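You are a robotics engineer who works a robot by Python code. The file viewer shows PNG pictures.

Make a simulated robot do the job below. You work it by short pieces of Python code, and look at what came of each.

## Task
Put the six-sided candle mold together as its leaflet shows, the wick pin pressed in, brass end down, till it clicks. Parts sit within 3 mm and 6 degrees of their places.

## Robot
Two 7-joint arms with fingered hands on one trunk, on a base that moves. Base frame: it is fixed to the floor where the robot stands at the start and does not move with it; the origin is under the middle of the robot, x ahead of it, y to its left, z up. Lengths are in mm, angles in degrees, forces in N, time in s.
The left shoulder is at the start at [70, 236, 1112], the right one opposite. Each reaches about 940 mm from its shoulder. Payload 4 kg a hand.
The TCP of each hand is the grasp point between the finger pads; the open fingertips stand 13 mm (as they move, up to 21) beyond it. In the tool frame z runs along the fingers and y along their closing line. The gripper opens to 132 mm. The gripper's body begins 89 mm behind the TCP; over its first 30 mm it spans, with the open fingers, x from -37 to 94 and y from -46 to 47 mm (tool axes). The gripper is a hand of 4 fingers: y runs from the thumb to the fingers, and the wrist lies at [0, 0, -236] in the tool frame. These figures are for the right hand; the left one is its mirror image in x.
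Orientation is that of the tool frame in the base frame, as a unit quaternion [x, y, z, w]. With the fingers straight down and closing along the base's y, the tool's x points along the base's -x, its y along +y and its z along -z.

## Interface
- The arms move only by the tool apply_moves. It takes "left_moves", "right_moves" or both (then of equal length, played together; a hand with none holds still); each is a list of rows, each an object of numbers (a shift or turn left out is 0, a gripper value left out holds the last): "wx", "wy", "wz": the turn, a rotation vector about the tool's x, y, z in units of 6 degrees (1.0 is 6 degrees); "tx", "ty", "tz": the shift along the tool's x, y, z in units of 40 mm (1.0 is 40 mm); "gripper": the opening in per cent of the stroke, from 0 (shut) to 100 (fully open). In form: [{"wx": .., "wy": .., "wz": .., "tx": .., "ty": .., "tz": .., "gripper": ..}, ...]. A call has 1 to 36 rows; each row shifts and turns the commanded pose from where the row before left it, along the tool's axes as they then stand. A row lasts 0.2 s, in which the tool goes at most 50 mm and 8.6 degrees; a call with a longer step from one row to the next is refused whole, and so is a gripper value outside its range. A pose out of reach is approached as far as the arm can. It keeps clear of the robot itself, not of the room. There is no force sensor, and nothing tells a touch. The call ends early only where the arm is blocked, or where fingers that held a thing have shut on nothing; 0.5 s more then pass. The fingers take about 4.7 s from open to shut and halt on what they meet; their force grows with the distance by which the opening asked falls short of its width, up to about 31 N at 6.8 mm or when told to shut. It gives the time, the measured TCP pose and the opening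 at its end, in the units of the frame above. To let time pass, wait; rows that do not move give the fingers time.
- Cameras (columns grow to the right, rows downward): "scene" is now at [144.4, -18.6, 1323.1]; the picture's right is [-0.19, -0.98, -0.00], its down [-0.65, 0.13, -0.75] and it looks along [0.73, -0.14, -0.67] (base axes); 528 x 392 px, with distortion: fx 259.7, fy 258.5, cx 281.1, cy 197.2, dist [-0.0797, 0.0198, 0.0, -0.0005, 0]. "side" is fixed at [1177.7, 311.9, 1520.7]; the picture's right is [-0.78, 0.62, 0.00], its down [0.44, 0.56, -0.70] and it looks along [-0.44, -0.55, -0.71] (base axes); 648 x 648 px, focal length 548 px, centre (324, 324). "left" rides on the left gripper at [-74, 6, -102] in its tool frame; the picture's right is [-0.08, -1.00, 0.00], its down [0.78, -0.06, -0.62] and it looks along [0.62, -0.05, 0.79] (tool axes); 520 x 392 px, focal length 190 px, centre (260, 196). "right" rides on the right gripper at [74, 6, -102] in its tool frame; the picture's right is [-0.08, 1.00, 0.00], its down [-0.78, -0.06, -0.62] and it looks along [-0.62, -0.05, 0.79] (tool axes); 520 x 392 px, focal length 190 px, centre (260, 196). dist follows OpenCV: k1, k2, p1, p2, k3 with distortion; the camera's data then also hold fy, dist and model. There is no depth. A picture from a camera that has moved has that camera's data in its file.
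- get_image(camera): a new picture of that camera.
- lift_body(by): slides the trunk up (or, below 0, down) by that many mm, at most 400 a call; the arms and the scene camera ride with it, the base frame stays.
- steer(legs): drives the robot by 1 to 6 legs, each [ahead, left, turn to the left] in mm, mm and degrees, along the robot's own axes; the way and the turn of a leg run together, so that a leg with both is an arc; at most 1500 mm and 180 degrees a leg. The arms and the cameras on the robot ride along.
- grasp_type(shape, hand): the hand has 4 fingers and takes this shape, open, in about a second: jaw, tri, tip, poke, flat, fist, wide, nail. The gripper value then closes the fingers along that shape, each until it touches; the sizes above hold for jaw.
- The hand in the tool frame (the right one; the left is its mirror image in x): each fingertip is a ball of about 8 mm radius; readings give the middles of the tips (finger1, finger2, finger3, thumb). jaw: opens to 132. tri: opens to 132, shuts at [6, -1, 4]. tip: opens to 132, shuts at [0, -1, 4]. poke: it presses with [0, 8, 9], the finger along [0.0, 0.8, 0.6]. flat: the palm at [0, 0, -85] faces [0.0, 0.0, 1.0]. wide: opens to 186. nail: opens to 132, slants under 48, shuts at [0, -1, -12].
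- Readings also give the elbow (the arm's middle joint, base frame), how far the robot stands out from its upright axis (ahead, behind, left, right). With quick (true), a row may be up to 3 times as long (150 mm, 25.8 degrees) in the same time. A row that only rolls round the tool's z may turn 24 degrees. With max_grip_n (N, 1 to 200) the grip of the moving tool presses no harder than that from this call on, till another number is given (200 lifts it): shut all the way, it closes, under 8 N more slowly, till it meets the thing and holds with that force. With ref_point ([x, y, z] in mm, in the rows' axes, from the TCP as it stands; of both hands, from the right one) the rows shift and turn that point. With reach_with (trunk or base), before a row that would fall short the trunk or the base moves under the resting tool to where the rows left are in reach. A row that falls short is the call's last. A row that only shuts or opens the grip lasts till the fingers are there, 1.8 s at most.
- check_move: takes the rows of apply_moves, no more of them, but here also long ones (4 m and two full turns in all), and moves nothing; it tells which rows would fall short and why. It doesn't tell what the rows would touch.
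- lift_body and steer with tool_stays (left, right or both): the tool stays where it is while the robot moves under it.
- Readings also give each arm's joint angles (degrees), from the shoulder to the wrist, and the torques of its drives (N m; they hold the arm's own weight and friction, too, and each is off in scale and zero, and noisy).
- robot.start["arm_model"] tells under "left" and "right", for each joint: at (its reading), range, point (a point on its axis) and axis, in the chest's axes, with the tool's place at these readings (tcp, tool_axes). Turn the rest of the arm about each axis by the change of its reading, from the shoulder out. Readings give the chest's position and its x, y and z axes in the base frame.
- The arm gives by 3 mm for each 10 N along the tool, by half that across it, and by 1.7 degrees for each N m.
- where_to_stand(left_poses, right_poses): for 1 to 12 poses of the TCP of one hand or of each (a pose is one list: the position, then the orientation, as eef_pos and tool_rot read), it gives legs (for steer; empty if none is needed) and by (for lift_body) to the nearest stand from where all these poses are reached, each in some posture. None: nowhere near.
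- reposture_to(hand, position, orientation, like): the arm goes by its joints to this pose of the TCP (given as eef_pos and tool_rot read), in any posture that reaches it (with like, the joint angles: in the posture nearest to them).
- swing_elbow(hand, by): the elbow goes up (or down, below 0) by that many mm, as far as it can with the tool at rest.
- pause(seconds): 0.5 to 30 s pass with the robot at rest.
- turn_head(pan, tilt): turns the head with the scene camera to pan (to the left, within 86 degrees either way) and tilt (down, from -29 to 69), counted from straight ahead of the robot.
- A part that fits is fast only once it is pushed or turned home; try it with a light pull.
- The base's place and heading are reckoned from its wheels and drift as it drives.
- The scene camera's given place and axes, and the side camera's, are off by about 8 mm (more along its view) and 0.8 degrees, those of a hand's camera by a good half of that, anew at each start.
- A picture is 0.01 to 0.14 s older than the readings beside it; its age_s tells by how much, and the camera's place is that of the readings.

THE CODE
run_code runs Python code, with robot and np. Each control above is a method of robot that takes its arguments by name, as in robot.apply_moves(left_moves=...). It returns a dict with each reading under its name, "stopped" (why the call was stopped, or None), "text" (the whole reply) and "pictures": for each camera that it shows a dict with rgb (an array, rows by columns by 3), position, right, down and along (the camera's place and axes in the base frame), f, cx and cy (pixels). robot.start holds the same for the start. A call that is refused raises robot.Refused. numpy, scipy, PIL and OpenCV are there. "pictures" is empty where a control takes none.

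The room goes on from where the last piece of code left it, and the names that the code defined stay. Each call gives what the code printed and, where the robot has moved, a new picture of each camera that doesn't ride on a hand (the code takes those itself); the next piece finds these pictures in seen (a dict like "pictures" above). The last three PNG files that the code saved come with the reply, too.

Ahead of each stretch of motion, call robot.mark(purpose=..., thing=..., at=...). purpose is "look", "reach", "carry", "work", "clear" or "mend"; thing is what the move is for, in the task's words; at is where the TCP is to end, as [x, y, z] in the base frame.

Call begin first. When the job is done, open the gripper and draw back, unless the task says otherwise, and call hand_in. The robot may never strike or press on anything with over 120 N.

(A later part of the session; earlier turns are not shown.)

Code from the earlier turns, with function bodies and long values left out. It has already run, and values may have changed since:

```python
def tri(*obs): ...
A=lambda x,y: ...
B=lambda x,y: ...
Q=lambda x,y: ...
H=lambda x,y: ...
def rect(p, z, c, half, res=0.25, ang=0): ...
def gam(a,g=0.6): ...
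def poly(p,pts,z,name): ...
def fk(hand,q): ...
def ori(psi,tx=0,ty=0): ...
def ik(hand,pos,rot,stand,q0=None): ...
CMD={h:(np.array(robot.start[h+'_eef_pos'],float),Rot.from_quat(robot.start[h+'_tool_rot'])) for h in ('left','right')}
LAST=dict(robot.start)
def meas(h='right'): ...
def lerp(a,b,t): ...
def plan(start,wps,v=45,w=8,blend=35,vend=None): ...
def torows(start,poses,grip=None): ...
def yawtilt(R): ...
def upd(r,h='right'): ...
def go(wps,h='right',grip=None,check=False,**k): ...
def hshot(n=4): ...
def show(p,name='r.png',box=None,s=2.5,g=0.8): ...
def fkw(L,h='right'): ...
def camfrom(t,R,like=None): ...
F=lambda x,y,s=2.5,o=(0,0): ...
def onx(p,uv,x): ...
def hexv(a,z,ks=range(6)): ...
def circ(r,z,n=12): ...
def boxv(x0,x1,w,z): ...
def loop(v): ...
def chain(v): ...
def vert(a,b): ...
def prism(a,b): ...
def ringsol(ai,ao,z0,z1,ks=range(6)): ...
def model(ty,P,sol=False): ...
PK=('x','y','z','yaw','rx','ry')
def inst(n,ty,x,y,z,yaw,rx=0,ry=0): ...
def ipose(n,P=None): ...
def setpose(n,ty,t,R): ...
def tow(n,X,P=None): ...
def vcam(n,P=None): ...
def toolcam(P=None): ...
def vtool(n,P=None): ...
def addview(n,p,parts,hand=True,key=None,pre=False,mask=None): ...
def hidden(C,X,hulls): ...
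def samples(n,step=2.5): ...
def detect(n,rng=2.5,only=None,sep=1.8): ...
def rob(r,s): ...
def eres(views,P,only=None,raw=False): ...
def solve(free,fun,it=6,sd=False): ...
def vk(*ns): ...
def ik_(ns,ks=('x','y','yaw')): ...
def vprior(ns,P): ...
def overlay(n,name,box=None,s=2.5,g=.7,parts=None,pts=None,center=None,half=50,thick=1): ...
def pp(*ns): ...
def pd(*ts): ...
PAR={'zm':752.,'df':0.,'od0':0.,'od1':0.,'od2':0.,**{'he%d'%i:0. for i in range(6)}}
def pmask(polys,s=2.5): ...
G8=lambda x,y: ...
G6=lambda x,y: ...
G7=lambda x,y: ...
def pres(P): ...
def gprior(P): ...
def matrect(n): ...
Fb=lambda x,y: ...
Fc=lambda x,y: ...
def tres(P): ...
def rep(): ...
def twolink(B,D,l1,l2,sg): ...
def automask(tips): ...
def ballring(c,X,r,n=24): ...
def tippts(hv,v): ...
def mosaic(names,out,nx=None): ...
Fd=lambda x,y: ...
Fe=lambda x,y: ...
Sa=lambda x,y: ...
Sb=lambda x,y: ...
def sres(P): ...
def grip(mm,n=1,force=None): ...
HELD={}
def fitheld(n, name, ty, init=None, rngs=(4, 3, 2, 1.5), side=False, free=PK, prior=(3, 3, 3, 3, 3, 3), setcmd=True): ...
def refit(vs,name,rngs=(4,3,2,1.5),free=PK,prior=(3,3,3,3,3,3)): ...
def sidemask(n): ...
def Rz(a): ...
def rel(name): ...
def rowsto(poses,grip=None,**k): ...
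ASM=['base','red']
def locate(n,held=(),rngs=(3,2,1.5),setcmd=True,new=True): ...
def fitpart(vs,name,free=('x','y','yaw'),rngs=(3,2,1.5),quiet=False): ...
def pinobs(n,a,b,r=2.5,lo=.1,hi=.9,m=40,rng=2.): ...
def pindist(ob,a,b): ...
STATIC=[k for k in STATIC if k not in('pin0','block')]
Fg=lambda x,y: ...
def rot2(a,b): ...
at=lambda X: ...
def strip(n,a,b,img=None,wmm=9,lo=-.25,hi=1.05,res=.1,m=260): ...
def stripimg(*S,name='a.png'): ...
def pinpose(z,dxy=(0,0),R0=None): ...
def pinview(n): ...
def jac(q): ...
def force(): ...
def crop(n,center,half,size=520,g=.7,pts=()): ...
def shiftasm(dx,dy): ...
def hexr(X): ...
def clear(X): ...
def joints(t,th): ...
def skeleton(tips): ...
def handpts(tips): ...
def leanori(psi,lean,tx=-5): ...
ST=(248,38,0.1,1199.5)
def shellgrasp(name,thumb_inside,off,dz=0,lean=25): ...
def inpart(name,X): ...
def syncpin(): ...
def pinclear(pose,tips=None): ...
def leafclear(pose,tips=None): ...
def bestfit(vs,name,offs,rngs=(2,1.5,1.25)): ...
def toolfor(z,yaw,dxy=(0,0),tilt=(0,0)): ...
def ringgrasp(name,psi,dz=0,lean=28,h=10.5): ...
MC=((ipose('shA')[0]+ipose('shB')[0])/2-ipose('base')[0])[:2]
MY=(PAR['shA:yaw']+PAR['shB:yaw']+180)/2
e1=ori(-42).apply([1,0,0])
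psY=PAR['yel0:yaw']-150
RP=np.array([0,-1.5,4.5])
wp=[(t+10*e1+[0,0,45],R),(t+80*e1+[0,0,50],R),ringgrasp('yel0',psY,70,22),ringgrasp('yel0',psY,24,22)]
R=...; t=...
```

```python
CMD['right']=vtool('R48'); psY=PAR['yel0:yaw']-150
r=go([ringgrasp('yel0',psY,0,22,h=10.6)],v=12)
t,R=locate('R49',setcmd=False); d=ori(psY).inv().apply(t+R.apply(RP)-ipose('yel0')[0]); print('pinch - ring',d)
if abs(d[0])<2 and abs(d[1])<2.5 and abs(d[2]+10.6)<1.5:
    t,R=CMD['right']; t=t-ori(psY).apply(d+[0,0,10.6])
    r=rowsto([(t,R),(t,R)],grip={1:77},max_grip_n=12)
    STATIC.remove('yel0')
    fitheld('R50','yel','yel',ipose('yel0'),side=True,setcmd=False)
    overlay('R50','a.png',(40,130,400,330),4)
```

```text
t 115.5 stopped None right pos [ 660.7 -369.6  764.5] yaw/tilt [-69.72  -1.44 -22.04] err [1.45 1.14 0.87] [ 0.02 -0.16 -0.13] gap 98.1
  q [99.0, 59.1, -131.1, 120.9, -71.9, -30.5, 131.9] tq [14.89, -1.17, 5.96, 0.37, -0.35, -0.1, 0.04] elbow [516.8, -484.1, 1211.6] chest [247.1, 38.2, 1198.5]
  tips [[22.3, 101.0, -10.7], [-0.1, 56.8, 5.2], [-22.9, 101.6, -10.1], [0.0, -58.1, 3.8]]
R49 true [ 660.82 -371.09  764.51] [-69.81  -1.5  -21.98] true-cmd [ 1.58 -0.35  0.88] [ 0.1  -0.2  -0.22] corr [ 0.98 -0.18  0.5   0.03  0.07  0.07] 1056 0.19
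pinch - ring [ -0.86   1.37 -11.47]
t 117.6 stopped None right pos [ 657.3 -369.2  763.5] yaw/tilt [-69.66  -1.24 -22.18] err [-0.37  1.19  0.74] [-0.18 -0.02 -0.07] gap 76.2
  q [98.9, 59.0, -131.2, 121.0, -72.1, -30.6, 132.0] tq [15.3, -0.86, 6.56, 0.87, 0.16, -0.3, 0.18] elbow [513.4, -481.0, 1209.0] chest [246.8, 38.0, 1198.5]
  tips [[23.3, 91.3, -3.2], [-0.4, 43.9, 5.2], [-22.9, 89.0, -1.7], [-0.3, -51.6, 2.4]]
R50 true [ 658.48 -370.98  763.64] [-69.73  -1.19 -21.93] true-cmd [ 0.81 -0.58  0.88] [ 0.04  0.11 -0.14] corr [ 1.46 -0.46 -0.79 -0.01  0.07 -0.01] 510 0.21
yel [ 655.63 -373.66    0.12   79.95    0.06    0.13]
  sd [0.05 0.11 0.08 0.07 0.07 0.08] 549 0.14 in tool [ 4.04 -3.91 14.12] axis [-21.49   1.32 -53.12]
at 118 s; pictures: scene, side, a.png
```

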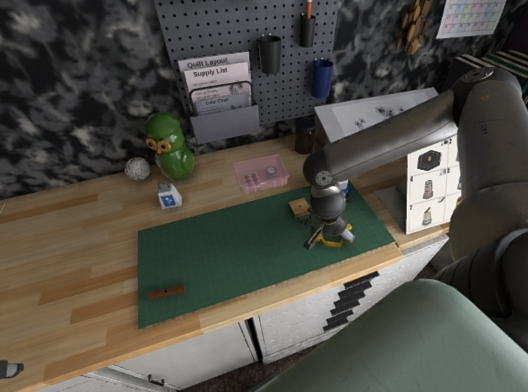

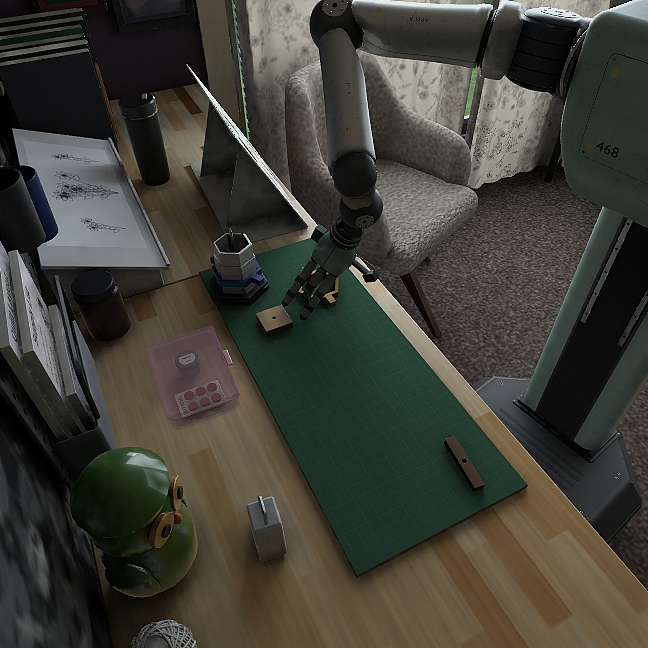

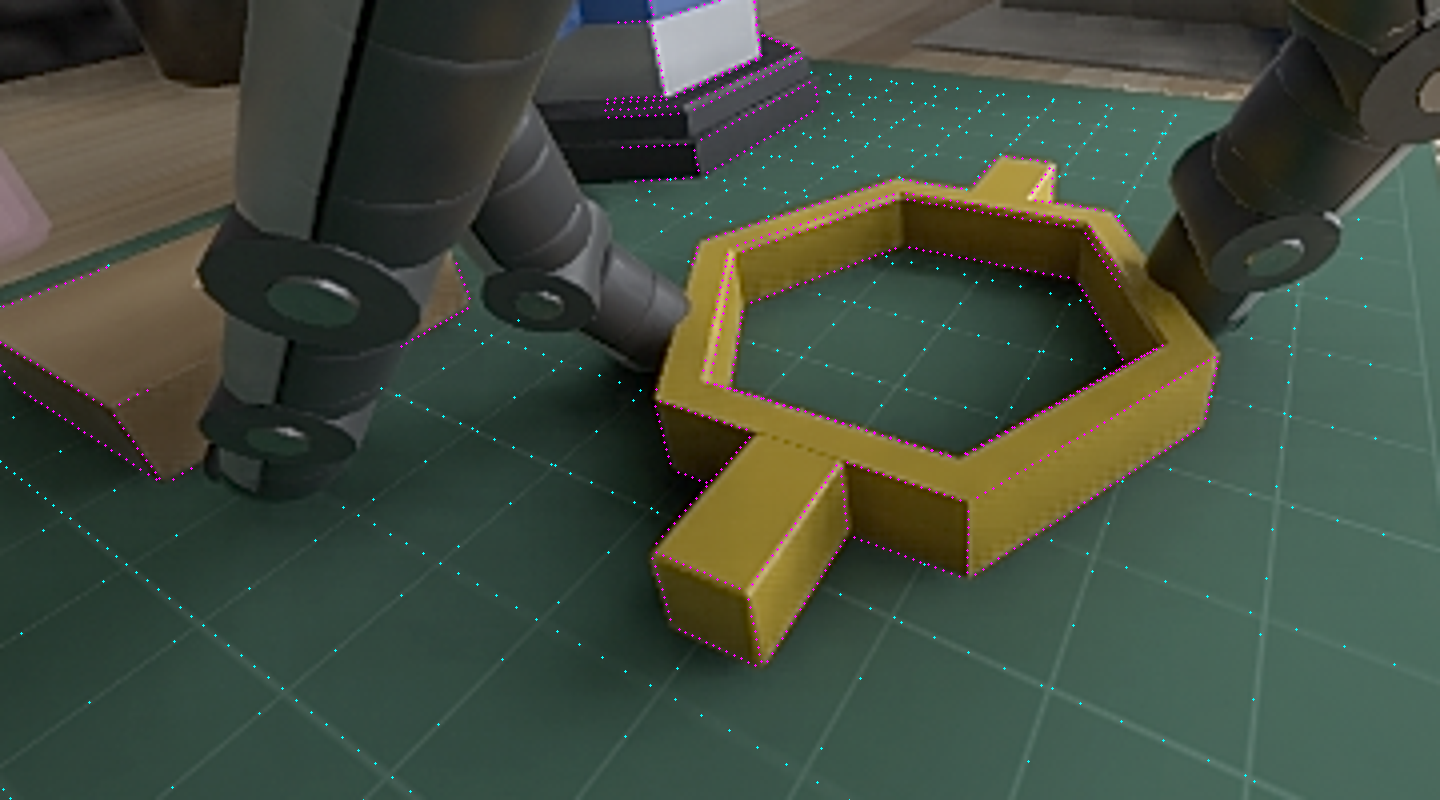

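```python
t,R=CMD['right']
robot.mark(purpose="carry",thing="yellow ring of the candle mold",at=[float(x) for x in toolfor(87,MY)[0]])
wp=[(t+[0,0,50],R),toolfor(175,MY-8,(-75,70)),toolfor(175,MY,MC),toolfor(128,MY,MC)]
txt=robot.check_move(right_moves=torows(CMD['right'],plan(CMD['right'],wp,v=28,w=5,blend=18)))['text']; print(txt)
if txt.startswith('every row'):
    r=go(wp,v=28,w=5,blend=18)
    fitheld('R51','yel','yel',setcmd=False); rel('yel')
    sv=dict(PAR)
    for k in ('shA','shB','blue'): fitpart(['R51','R48','DR51','DR50'],k,PK,rngs=(2,1.5));rel(k)
    PAR.update(sv)
    overlay('R51','a.png',(60,130,440,392),3.5)
```

```text
every row is in reach
right fingertips at the last pose, as now bent (base frame): [[829.0, -396.0, 889.0], [817.0, -447.0, 889.0], [860.0, -427.0, 905.0], [751.0, -519.0, 888.0]]
t 120.9 stopped None right pos [ 784.9 -479.5  892.2] yaw/tilt [-42.14  -1.35 -22.09] err [-0.46  0.18  0.68] [-0.   -0.08 -0.31] gap 77.7
  q [119.3, 71.7, -129.0, 102.6, -68.7, -14.3, 70.5] tq [16.29, -5.98, 9.21, -1.26, 0.39, -0.43, -0.02] elbow [442.7, -518.0, 1246.9] chest [247.3, 37.7, 1199.5]
  tips [[23.3, 81.1, 2.0], [0.4, 46.0, 5.0], [-22.5, 81.1, 2.4], [-0.3, -51.3, 3.1]]
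R51 true [ 785.73 -480.33  891.68] [-42.13  -1.36 -22.07] true-cmd [ 0.37 -0.64  0.16] [ 0.02 -0.07 -0.29] corr [ 0.92 -0.82  0.49  0.07 -0.02  0.09] 412 0.16
yel [ 785.11 -482.84  128.13  107.59    0.45    0.07]
  sd [0.11 0.11 0.1  0.07 0.08 0.09] 500 0.17 in tool [ 4.37 -2.63 14.05] axis [-21.89   1.09 -52.95]
  rel to base [  1.24   0.49 128.13  -0.39   0.45   0.07]
shA [ 784.06 -483.17   12.22  107.37    0.12    0.01]
  sd [0.22 0.3  0.24 0.14 0.2  0.16] 336 0.18 inl 248
  rel to base [ 0.19  0.17 12.22 -0.61  0.12  0.01]
shB [ 783.84 -483.29   12.65  -72.66   -0.2     0.08]
  sd [0.26 0.6  0.2  0.39 0.5  0.23] 176 0.16 inl 129
  rel to base [-0.03  0.04 12.65 -0.64 -0.2   0.08]
blue [ 784.13 -482.45   41.51  107.46   -0.      0.77]
  sd [0.09 0.11 0.27 0.12 0.26 0.33] 255 0.15 inl 206
  rel to base [ 0.26  0.89 41.51 -0.52 -0.    0.77]
at 121 s; pictures: scene, side, a.png
```

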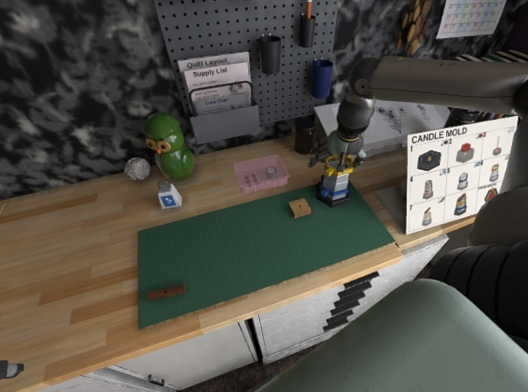

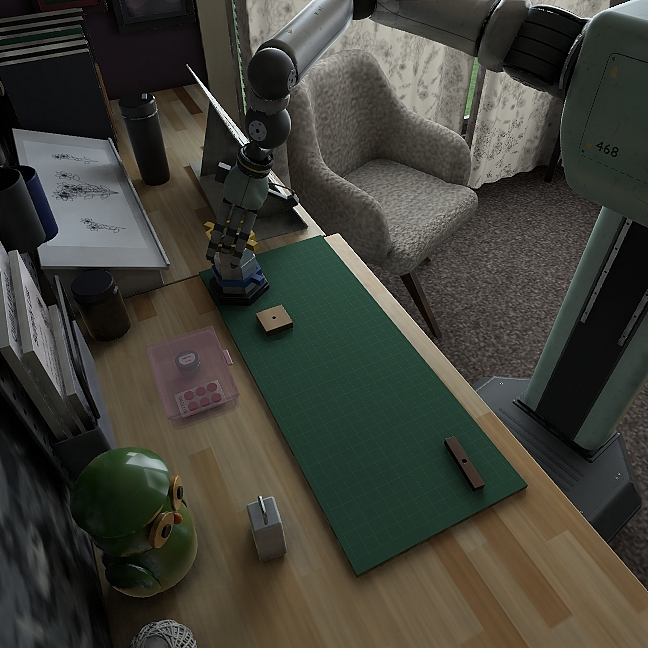

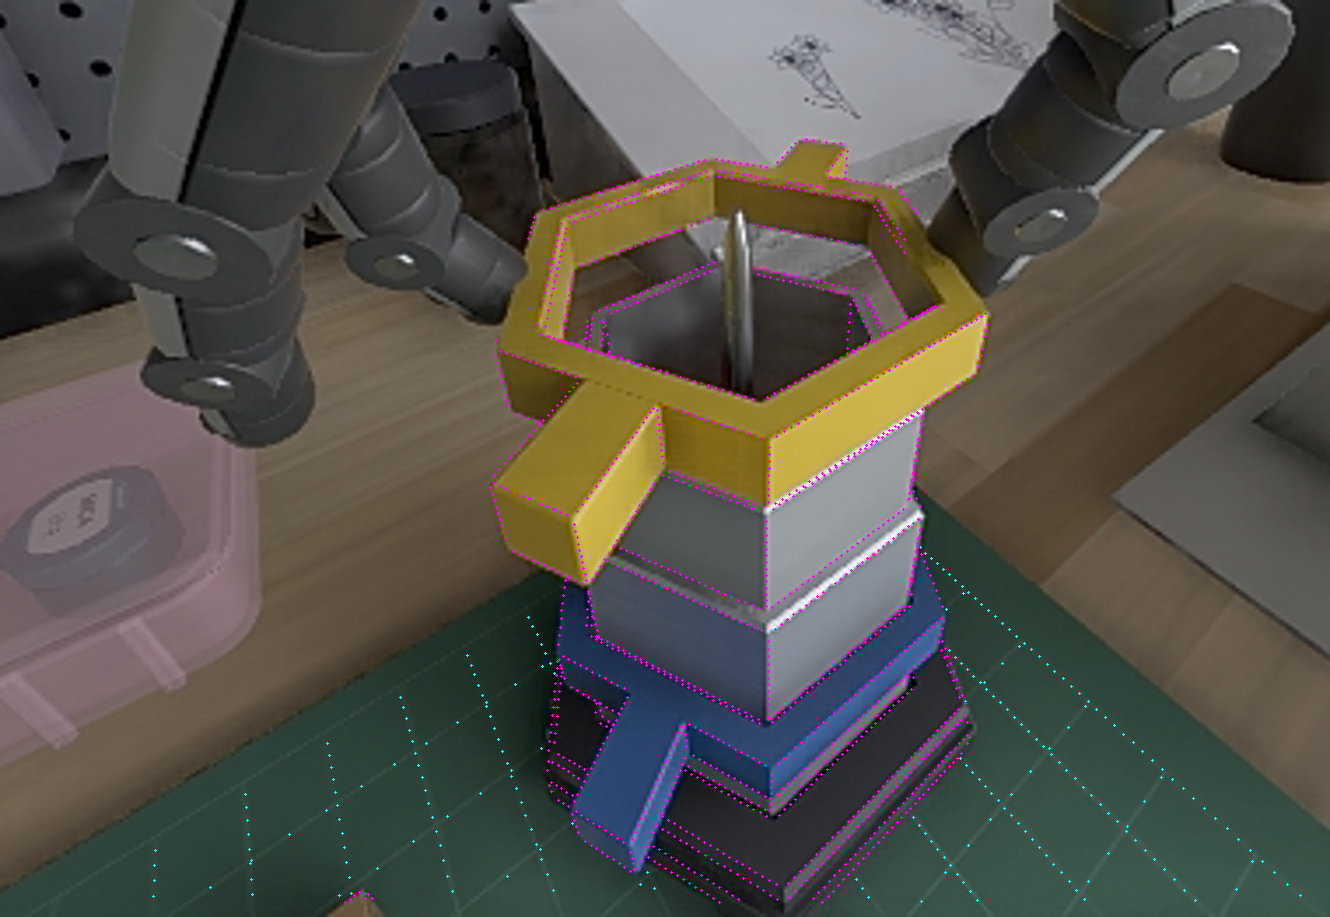

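```python
MC=np.array([.15,0.]);MY=107.6
CMD['right']=vtool('R51')
r=go([toolfor(118.5,MY,MC)],v=6,w=1)
fitheld('R52','yel','yel',setcmd=False,rngs=(2,1.5)); rel('yel')
d=(ipose('yel')[0]-ipose('base')[0])[:2]-MC
if np.linalg.norm(d)<1.6:
    t,R=CMD['right']; t=t-np.r_[d*.8,0]
    r=go([(t+[0,0,-1.5],R),(t+[0,0,-18],R)],v=5,blend=.5)
    fitheld('R53','yel','yel',setcmd=False,rngs=(2,1.5)); rel('yel')
    overlay('R53','a.png',(60,80,440,392),3.5)
```

```text
t 122.2 stopped None right pos [ 784.3 -480.4  883.4] yaw/tilt [-41.54  -1.39 -22.54] err [-0.32  0.3   1.37] [ 0.17 -0.3   0.56] gap 88.5
  q [115.8, 72.7, -125.9, 102.7, -68.2, -15.9, 69.2] tq [15.66, -5.23, 9.1, -1.37, 0.4, -0.41, 0.02] elbow [434.2, -517.3, 1236.5] chest [247.2, 37.7, 1199.3]
  tips [[23.6, 83.6, 1.7], [0.4, 46.0, 5.0], [-23.4, 83.1, 1.1], [-0.3, -51.3, 3.1]]
R52 true [ 785.06 -480.95  882.89] [-41.55  -1.42 -22.43] true-cmd [ 0.44 -0.25  0.86] [ 0.27 -0.23  0.56] corr [ 1.35 -0.7   0.04  0.06 -0.14  0.09] 441 0.15
yel [ 784.71 -483.43  119.58  107.71   -0.61    0.42]
  sd [0.1  0.1  0.09 0.07 0.08 0.09] 514 0.15 in tool [ 4.23 -2.45 13.86] axis [-21.77   2.18 -52.95]
  rel to base [  0.83  -0.1  119.58  -0.27  -0.61   0.42]
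t 123.9 stopped None right pos [ 784.2 -480.   864.4] yaw/tilt [-41.54  -1.39 -22.54] err [0.12 0.62 0.37] [ 0.17 -0.3   0.56] gap 86.9
  q [113.3, 72.5, -126.4, 102.2, -65.4, -16.9, 68.9] tq [15.49, -4.86, 9.07, -1.32, 0.48, -0.47, -0.03] elbow [439.0, -522.3, 1233.2] chest [247.2, 37.8, 1199.3]
  tips [[22.6, 78.4, 3.8], [0.0, 45.4, 4.9], [-22.8, 78.4, 3.9], [0.0, -50.6, 4.1]]
R53 true [ 784.65 -480.66  864.42] [-41.57  -1.46 -22.43] true-cmd [ 0.58 -0.04  0.39] [ 0.3  -0.26  0.54] corr [ 1.16 -0.82  0.28  0.18  0.04 -0.02] 617 0.21
yel [ 784.23 -483.34  100.98  107.81   -0.35    0.23]
  sd [0.12 0.12 0.12 0.08 0.11 0.11] 353 0.15 in tool [ 4.2  -2.67 14.  ] axis [-21.77   1.89 -52.95]
  rel to base [  0.35  -0.01 100.98  -0.17  -0.35   0.23]
at 124 s; pictures: scene, side, a.png
```

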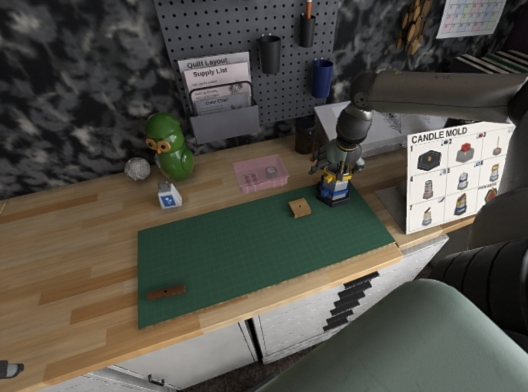

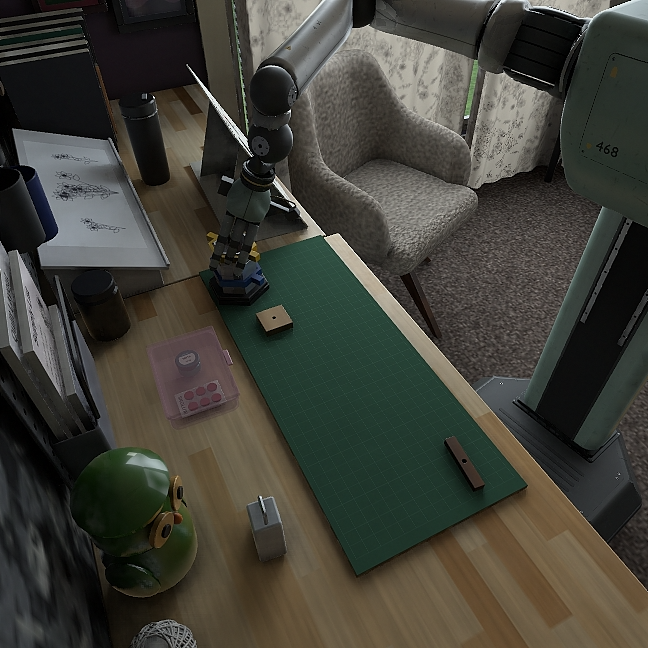

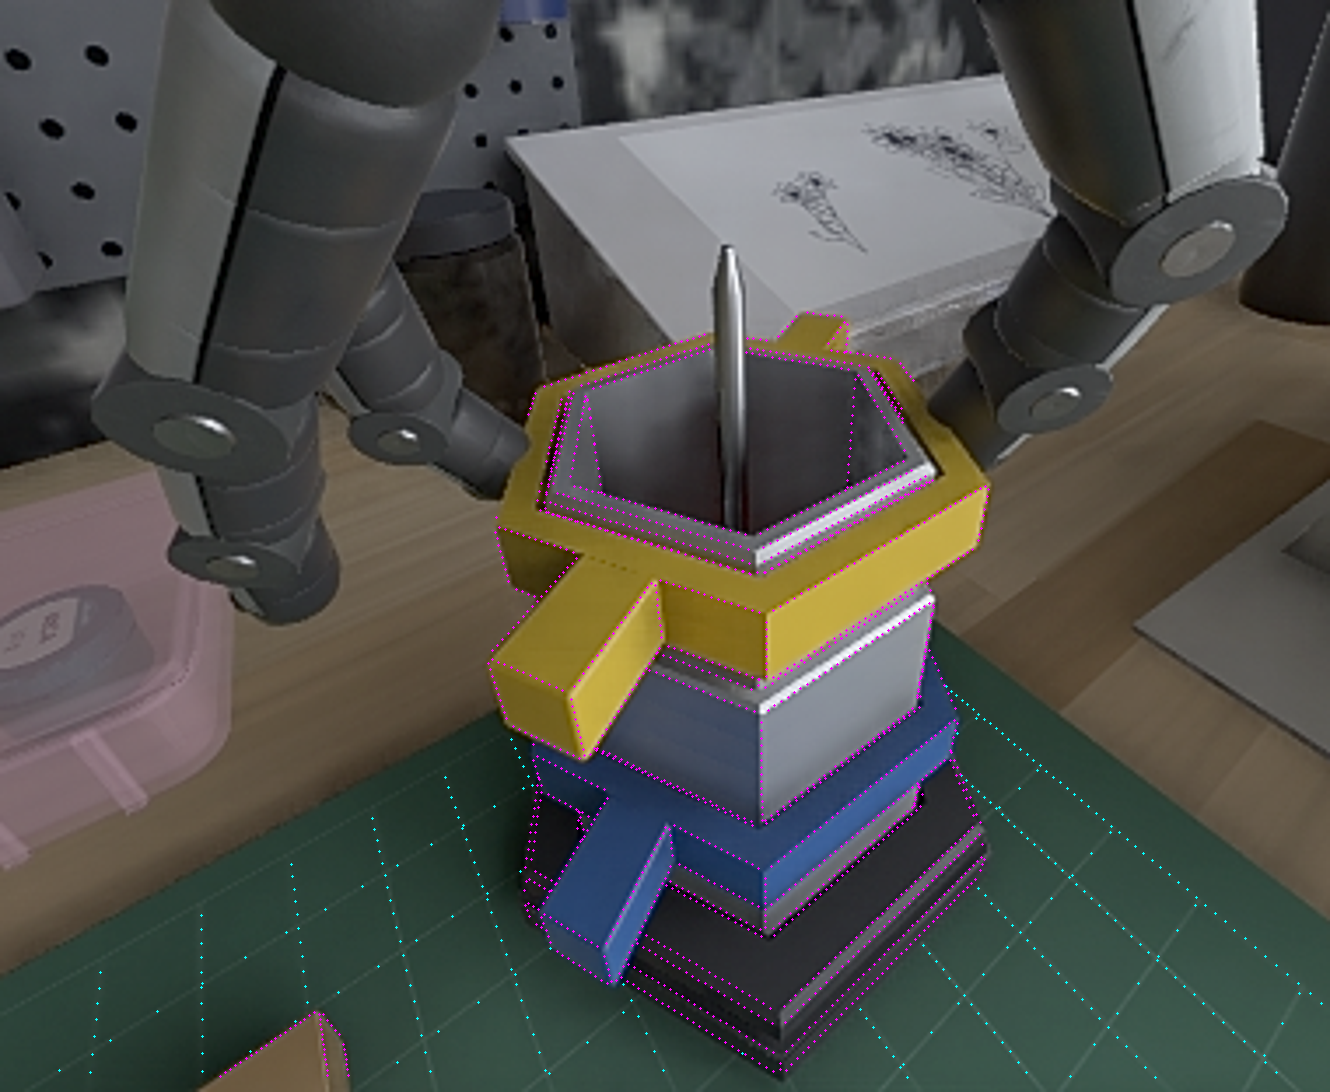

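```python
t,R=CMD['right']
r=go([(t+[-.1,-.3,-14.1],R)],v=5)
fitheld('R54','yel','yel',setcmd=False,rngs=(2,1.5)); rel('yel')
overlay('R54','a.png',(60,80,440,392),3.5)
psR=PAR['bar0:yaw']-90
for nm,p in [('pick',ringgrasp('bar0',psR,0,0)),('pickhi',ringgrasp('bar0',psR,120,0)),('hi',ringgrasp('base',18,175,0)),('seat',ringgrasp('base',18,117,0))]:
    q,e,el=ik('right',*p,ST,[107,60,-125,90,-60,10,60]); print(nm,q.round(0),round(e,1),el.round(0))
print(leafclear(ringgrasp('base',18,117,0))[0],leafclear(ringgrasp('base',18,117,12))[0])
```

```text
t 125.1 stopped None right pos [ 784.6 -479.8  851.3] yaw/tilt [-41.54  -1.39 -22.54] err [0.62 1.12 1.37] [ 0.17 -0.3   0.56] gap 86.7
  q [106.8, 73.0, -120.8, 101.3, -64.9, -18.6, 67.8] tq [15.17, -3.98, 8.86, -1.25, 0.44, -0.44, 0.0] elbow [441.6, -521.8, 1220.4] chest [247.2, 37.8, 1199.7]
  tips [[22.6, 78.4, 3.8], [0.0, 45.4, 4.9], [-22.8, 78.4, 3.9], [0.0, -50.6, 4.1]]
R54 true [ 784.74 -480.92  850.66] [-41.58  -1.45 -22.48] true-cmd [0.76 0.   0.73] [ 0.26 -0.29  0.52] corr [ 0.32 -0.81  0.03  0.11  0.02  0.04] 601 0.24
yel [ 784.35 -483.92   86.73  107.6    -0.28    0.69]
  sd [0.13 0.16 0.29 0.15 0.25 0.24] 275 0.16 in tool [ 4.18 -2.89 14.54] axis [-22.18   2.12 -52.77]
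  rel to base [ 0.47 -0.58 86.73 -0.38 -0.28  0.69]
pick [  89.   -1. -112.   81.  -66.    2.  101.] 0.0 [ 661. -161. 1184.]
pickhi [ 103.    1. -107.   89.  -72.   13.  106.] 0.0 [ 656. -174. 1268.]
hi [ 124.   56. -139.   76.  -76.   24.   -3.] 0.0 [ 501. -474. 1300.]
seat [ 118.   57. -141.   77.  -68.   22.   -0.] 0.0 [ 510. -475. 1279.]
[114. 122. 129. 132. 149.  87. 125. 179. 138. 190.] [ 95.  97. 100. 100. 114.  74. 105. 155. 122. 162.]
at 125 s; pictures: scene, side, a.png
```

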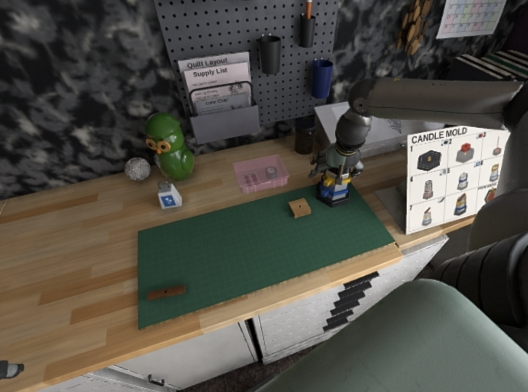

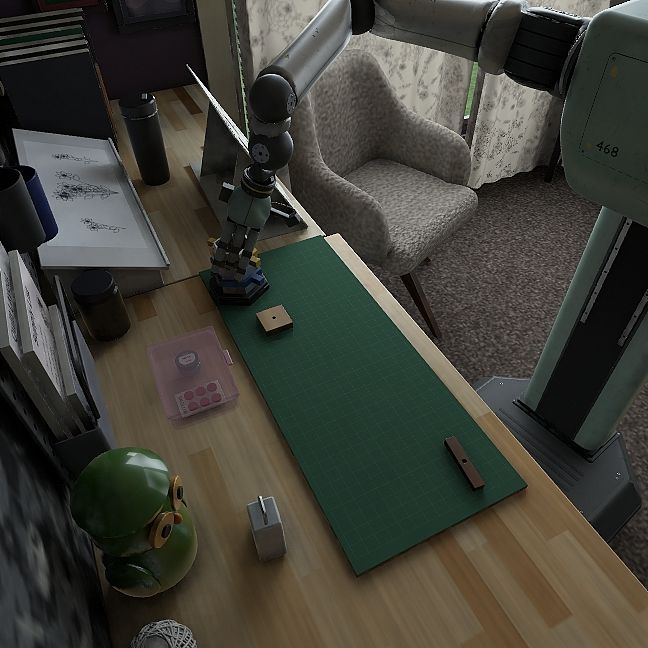

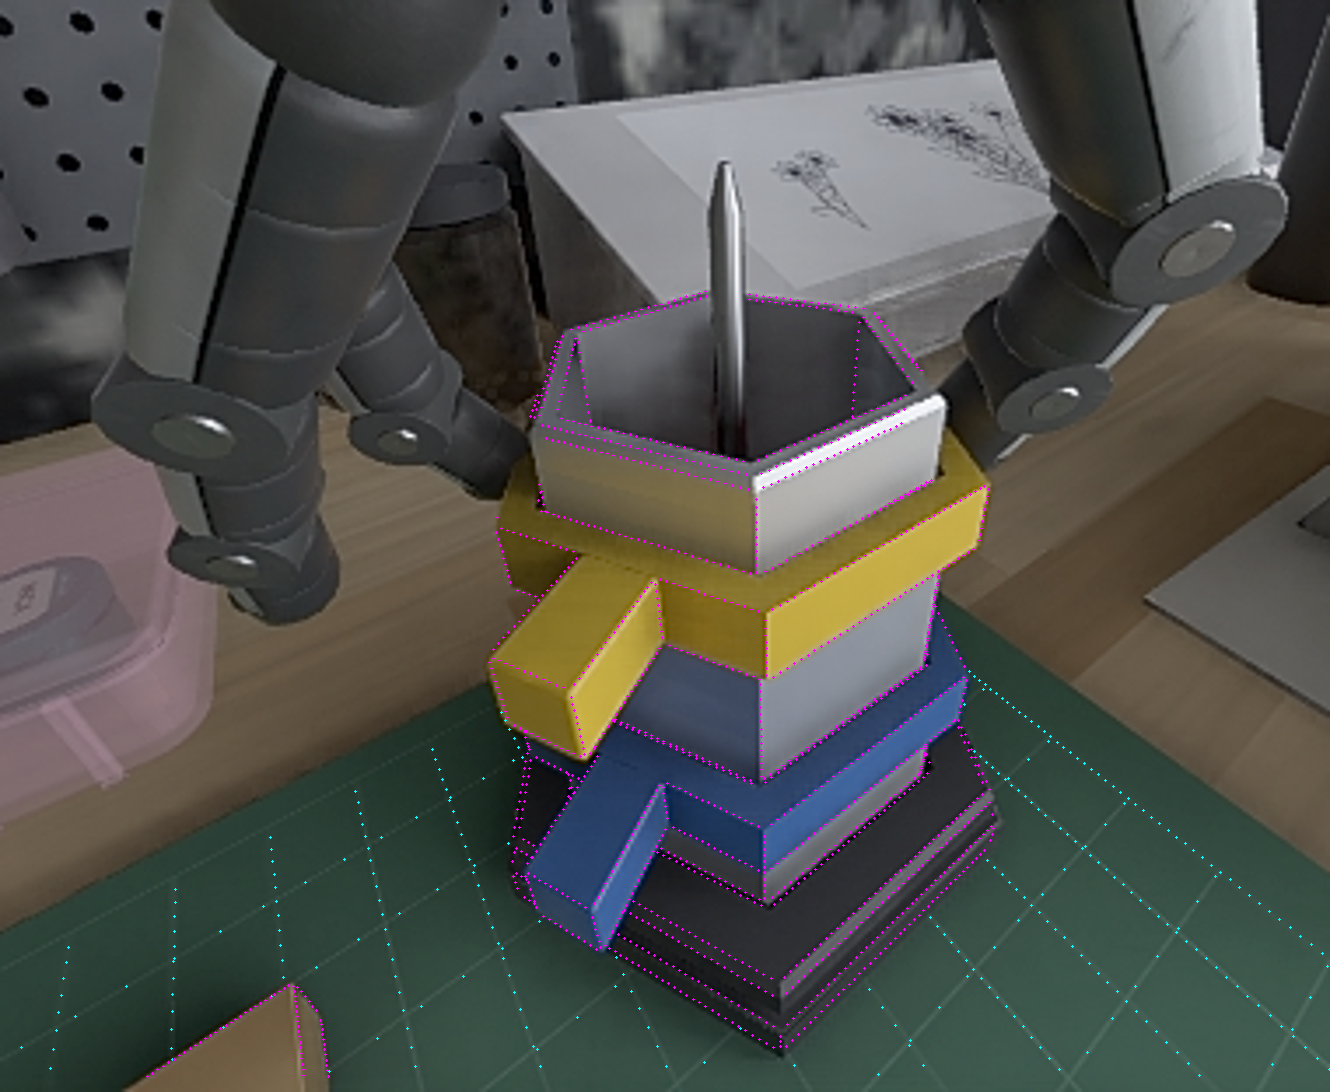

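```python
t,R=CMD['right']
robot.mark(purpose="clear",thing="yellow ring of the candle mold",at=[float(x) for x in t+70*e1+[0,0,60]])
r=grip(100)
ASM.append('yel'); RP=np.array([0,-2.,4.3])
robot.mark(purpose="reach",thing="top bar of the candle mold",at=[float(x) for x in ringgrasp('bar0',psR,0,10)[0]])
wp=[(t+8*e1+[0,0,50],R),(t+75*e1+[0,0,62],R),ringgrasp('bar0',psR,80,10),ringgrasp('bar0',psR,22,10)]
txt=robot.check_move(right_moves=torows(CMD['right'],plan(CMD['right'],wp,v=36,w=6,blend=25)))['text']; print(txt)
if LAST['right_finger_gap']>95 and txt.startswith('every row'):
    r=go(wp,v=36,w=6,blend=25,grip={3:106})
    t,R=locate('R55',setcmd=False); overlay('R55','a.png')
    vs=['R55','R32','R3','D0']
    for rng in (2,1.5,1.25):
        for n in vs: detect(n,rng,only=['bar0'])
        solve([k for k in PAR if k.startswith('bar.')]+ik_(['bar0']),lambda P:eres(vs,P,only=['bar0']))
    pd('bar');pp('bar0');fitpart(['R55'],'bar0'); print('pinch - bar',t+R.apply(RP)-ipose('bar0')[0])
    overlay('R55','b.png',(170,170,360,270),7)
```

```text
t 126.6 stopped None right pos [ 784.5 -479.7  851.2] yaw/tilt [-41.54  -1.39 -22.54] err [0.52 1.22 1.27] [ 0.17 -0.3   0.56] gap 103.4
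  q [106.8, 73.0, -120.8, 101.3, -64.9, -18.6, 67.8] tq [15.51, -3.86, 9.04, -0.99, 0.38, -0.37, 0.04] elbow [441.6, -521.8, 1220.4] chest [247.2, 37.8, 1199.7]
  tips [[22.7, 99.2, -10.4], [0.0, 57.9, 5.3], [-22.5, 97.1, -9.3], [-0.5, -63.3, 3.5]]
every row is in reach
right fingertips at the last pose, as now bent (base frame): [[738.0, 203.0, 795.0], [750.0, 156.0, 783.0], [781.0, 187.0, 802.0], [713.0, 40.0, 781.0]]
t 132.2 stopped None right pos [731.4 100.9 785.8] yaw/tilt [-17.55  -1.37 -10.36] err [-2.78  1.27  0.19] [-0.12 -0.33  0.28] gap 105.4
  q [96.1, -4.2, -116.5, 91.2, -65.6, -4.7, 113.2] tq [22.05, 1.91, 7.95, -1.38, -0.09, -0.31, 0.06] elbow [657.0, -141.9, 1221.8] chest [246.4, 40.8, 1198.9]
  tips [[23.5, 103.5, -12.2], [0.4, 60.9, 4.7], [-23.2, 101.8, -11.2], [-0.5, -63.3, 3.5]]
R55 true [731.83 100.65 785.76] [-17.65  -1.44 -10.23] true-cmd [-2.36  1.02  0.15] [-0.   -0.24  0.18] corr [ 0.62  0.45  0.65  0.1  -0.01  0.07] 952 0.19
bar {'L': 45.6, 'w': 8.87, 'h': 11.9, 'r': 3.67}
bar0 [734.27  97.59   0.    71.94   0.     0.  ]
bar0 [734.42  97.5    0.    71.88   0.     0.  ]
  sd [0.09 0.12 0.2 ] 158 0.19 inl 105
pinch - bar [-2.44  1.11 32.65]
at 132 s; pictures: scene, side, a.png, b.png
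```

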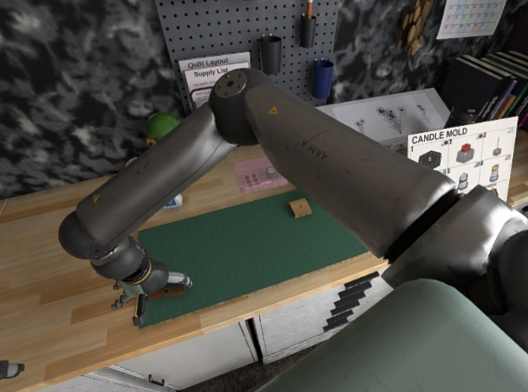

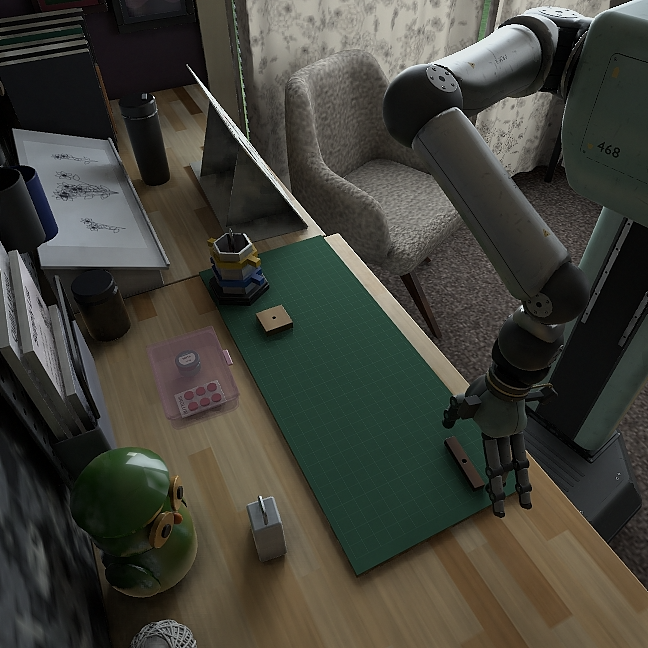

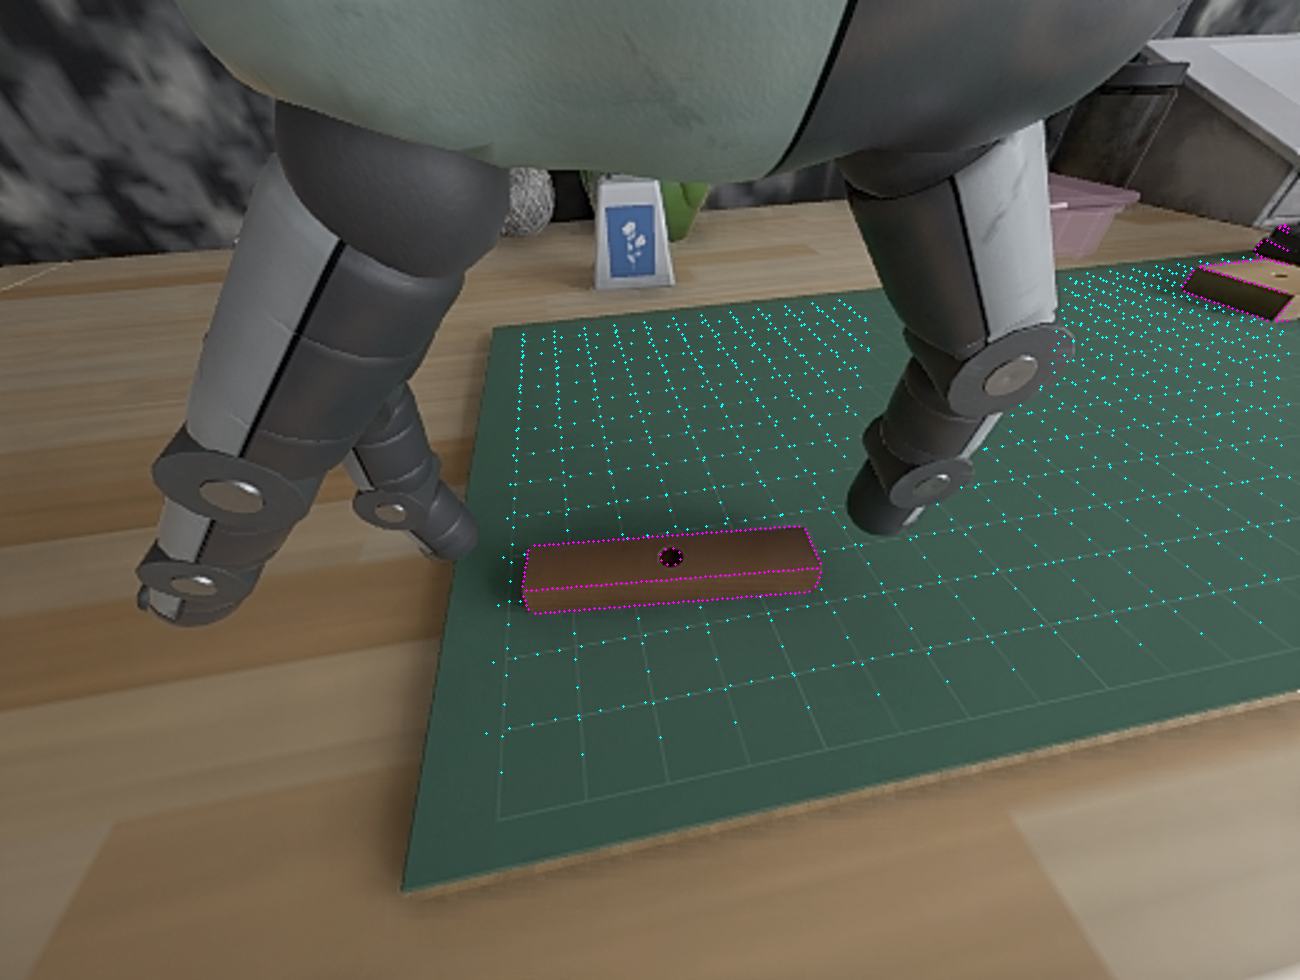

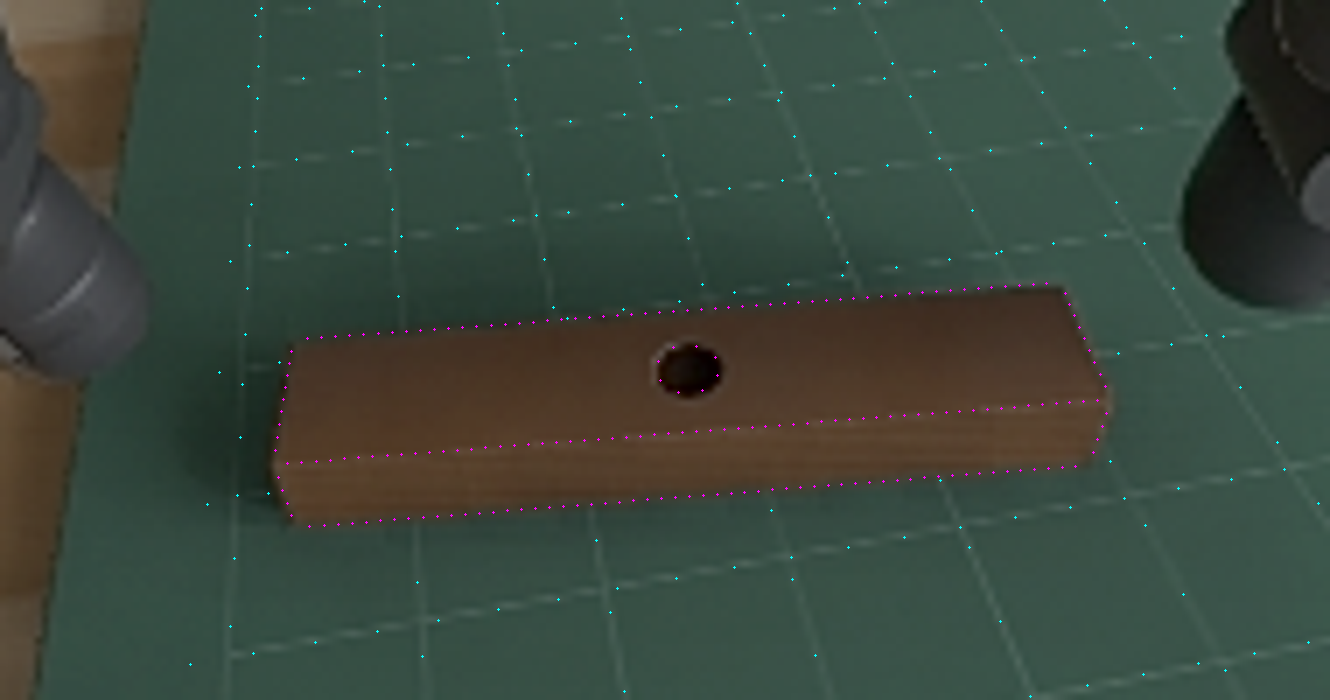

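```python
CMD['right']=vtool('R55'); psR=PAR['bar0:yaw']-90
r=go([ringgrasp('bar0',psR,0,10,h=9.8)],v=12)
t,R=locate('R56',setcmd=False); d=ori(psR).inv().apply(t+R.apply(RP)-ipose('bar0')[0]); print('pinch - bar',d)
if abs(d[0])<2 and abs(d[1])<2.5 and abs(d[2]+9.6)<1.5:
    t,R=CMD['right']; t=t-ori(psR).apply(d+[0,0,9.6])
    r=rowsto([(t,R),(t,R)],grip={1:84.5},max_grip_n=12)
    STATIC.remove('bar0')
    fitheld('R57','bar','bar',ipose('bar0'),side=True,setcmd=False)
    overlay('R57','a.png',(100,130,400,290),5)
```

```text
t 133.3 stopped None right pos [734.5  99.  764.7] yaw/tilt [-17.67  -1.26 -10.37] err [ 0.21 -0.53  1.79] [-0.22 -0.32  0.19] gap 105.4
  q [93.7, -4.8, -118.1, 88.7, -64.1, -6.0, 111.6] tq [20.54, 0.98, 7.08, -1.8, -0.18, -0.16, -0.04] elbow [659.6, -139.0, 1207.3] chest [246.0, 41.0, 1198.9]
  tips [[23.5, 103.5, -12.2], [0.4, 60.9, 4.7], [-23.2, 101.8, -11.2], [-0.5, -63.3, 3.5]]
R56 true [735.01  99.06 763.57] [-17.72  -1.27 -10.26] true-cmd [ 0.72 -0.47  0.67] [-0.18 -0.21  0.15] corr [ 0.57  0.44  0.6   0.02 -0.05 -0.03] 962 0.18
pinch - bar [ -0.85  -0.23 -10.47]
t 134.8 stopped None right pos [734.   97.9 763.6] yaw/tilt [-17.82  -0.96  -9.84] err [ 0.45 -2.12  1.56] [-0.34  0.28  0.06] gap 85.7
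  q [93.5, -4.8, -118.0, 88.3, -64.3, -5.3, 111.2] tq [20.2, 1.04, 7.76, -1.35, 0.64, -0.35, 0.07] elbow [656.7, -138.0, 1206.4] chest [246.0, 40.6, 1198.9]
  tips [[22.9, 91.2, -3.7], [-0.2, 49.3, 5.7], [-23.1, 89.7, -2.3], [0.1, -55.0, 4.6]]
R57 true [734.31  98.43 763.03] [-17.75  -0.95  -9.73] true-cmd [ 0.76 -1.59  0.99] [-0.33  0.39  0.13] corr [ 1.21 -0.94 -0.13 -0.03  0.05  0.05] 776 0.16
bar [733.53  95.56   0.33  71.99   0.68   1.24]
  sd [0.15 0.2  0.11 0.24 0.29 0.49] 222 0.16 in tool [ 2.21 -3.2  13.64] axis [-11.06   0.69 -56.21]
at 135 s; pictures: scene, side, a.png
```

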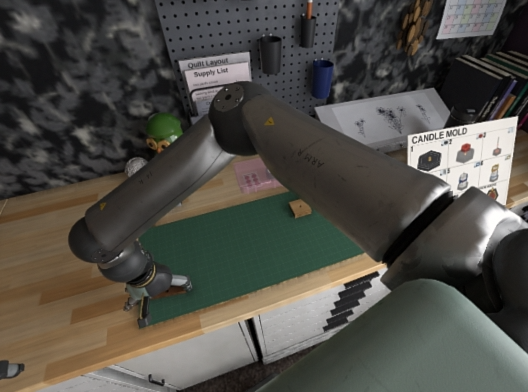

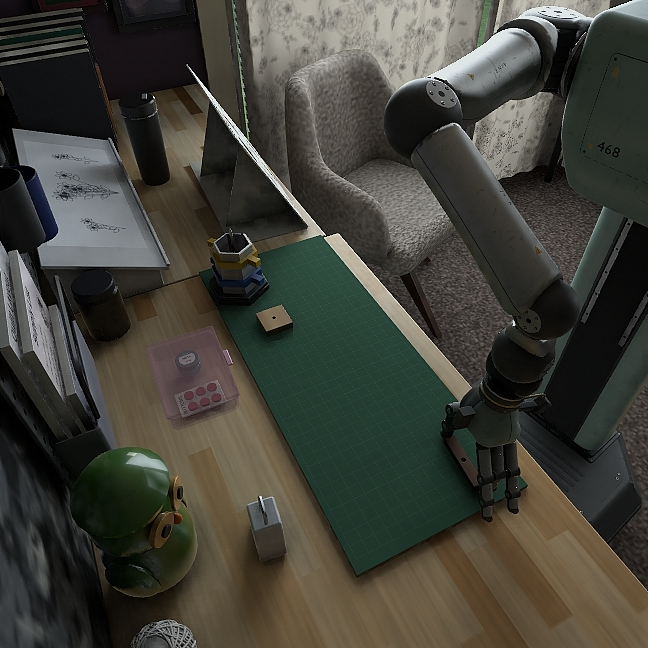

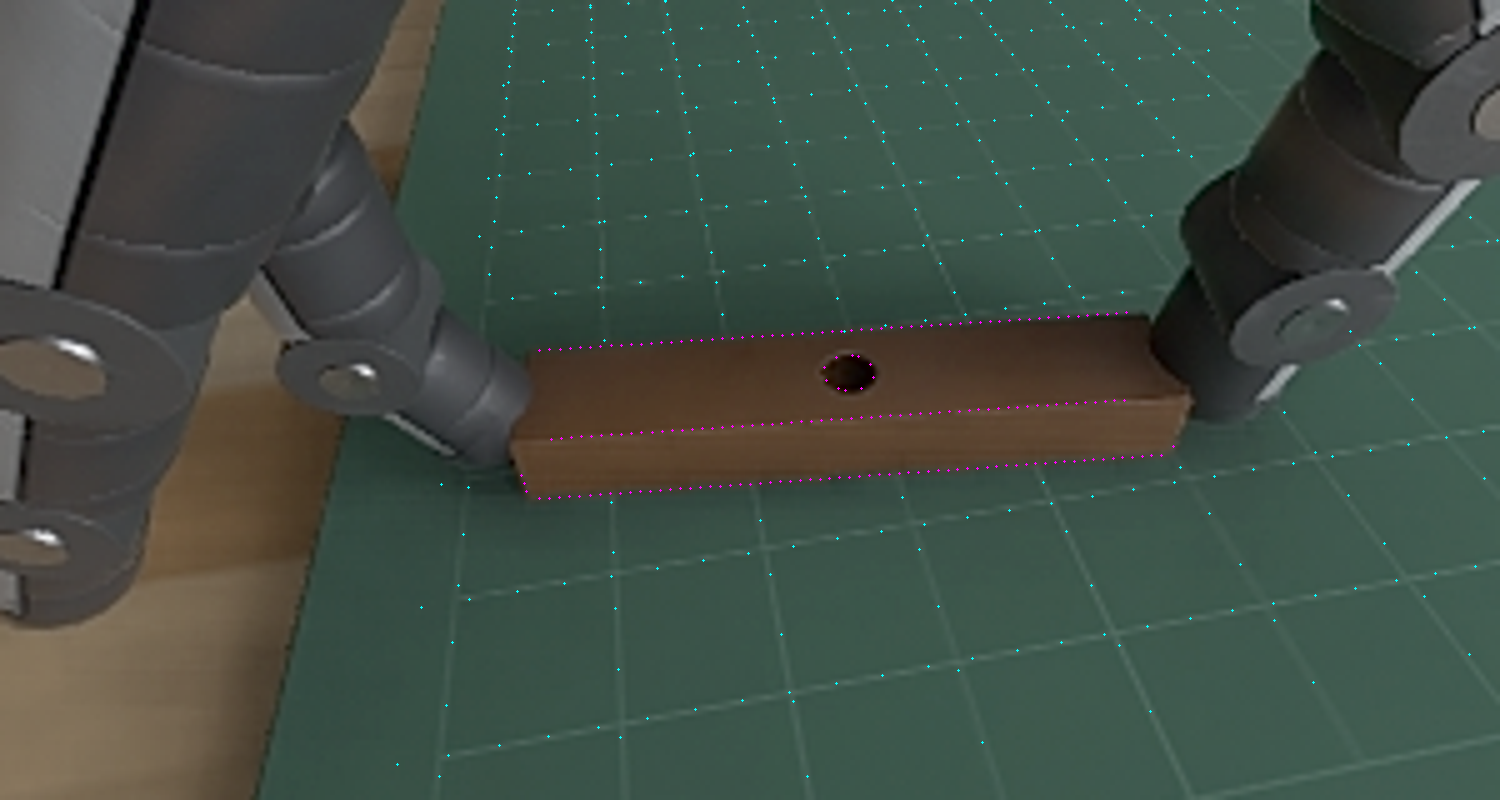

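```python
t,R=CMD['right']; AY=PAR['base:yaw']+120-.1
robot.mark(purpose="carry",thing="top bar of the candle mold",at=[float(x) for x in toolfor(117,AY)[0]])
r=go([(t+[0,0,18],R)],v=12)
H0=dict(HELD)
fitheld('R58','bar','bar',side=True,setcmd=False)
if np.linalg.norm(HELD['t']-H0['t'])<2 and (HELD['R'].inv()*H0['R']).magnitude()<.07:
    wp=[(t+[0,0,70],R),toolfor(178,AY-6,(-10,170)),toolfor(178,AY),toolfor(164,AY)]
    txt=robot.check_move(right_moves=torows(CMD['right'],plan(CMD['right'],wp,v=34,w=4,blend=18)))['text']; print(txt)
    if txt.startswith('every row'):
        r=go(wp,v=34,w=4,blend=18)
        fitheld('R59','bar','bar',side=True,setcmd=False); rel('bar')
        overlay('R59','a.png',(100,130,400,392),4.2,pts=[tow('pin',[0,0,140])])
```

```text
t 136.1 stopped None right pos [733.6 100.8 780. ] yaw/tilt [-17.67  -1.4   -9.77] err [ 0.05  0.78 -0.04] [0.1  0.21 0.21] gap 94.5
  q [95.2, -3.9, -116.4, 90.1, -65.5, -4.7, 112.0] tq [21.11, 1.0, 8.13, -1.9, -0.14, -0.26, 0.06] elbow [658.3, -145.3, 1215.4] chest [246.4, 40.8, 1198.9]
  tips [[23.0, 78.7, 2.1], [-0.5, 49.5, 4.9], [-22.8, 78.0, 4.3], [0.1, -53.8, 3.1]]
R58 true [734.62  99.03 780.44] [-17.77  -1.38  -9.71] true-cmd [ 1.07 -0.99  0.4 ] [0.09 0.28 0.11] corr [ 0.36  0.15 -0.55  0.13  0.04  0.05] 775 0.16
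bar [733.99  97.22  18.66  71.87   0.55   1.14]
  sd [0.13 0.2  0.11 0.23 0.27 0.38] 223 0.13 in tool [ 2.22 -2.23 12.71] axis [-10.89   1.2  -56.27]
every row is in reach
right fingertips at the last pose, as now bent (base frame): [[738.0, -413.0, 921.0], [769.0, -434.0, 923.0], [781.0, -400.0, 928.0], [801.0, -533.0, 922.0]]
t 141.2 stopped None right pos [ 783.9 -482.5  926.2] yaw/tilt [ 18.36  -1.02 -10.97] err [ 0.87 -0.95  0.43] [-0.17 -0.06  0.09] gap 94.0
  q [123.6, 70.3, -129.4, 86.3, -72.2, 13.1, -3.1] tq [15.9, -8.39, 8.83, -2.32, 0.47, 0.04, 0.01] elbow [443.3, -514.9, 1261.2] chest [246.2, 37.1, 1198.8]
  tips [[22.4, 78.9, 4.2], [-0.5, 49.5, 4.9], [-22.8, 78.0, 4.3], [0.1, -53.8, 3.1]]
R59 true [ 784.17 -483.41  925.82] [ 18.43  -1.12 -10.85] true-cmd [ 1.14 -1.87  0.05] [-0.11  0.09  0.16] corr [-1.06  0.27  0.1   0.08 -0.06 -0.17] 1181 0.19
bar [ 785.25 -485.05  163.67  108.01   -0.08   -0.04]
  sd [0.16 0.23 0.13 0.32 0.33 0.4 ] 199 0.13 in tool [ 2.01 -2.15 13.15] axis [-10.77   1.2  -56.27]
  rel to base [  1.37  -1.71 163.67   0.03  -0.08  -0.04]
at 141 s; pictures: scene, side, a.png
```

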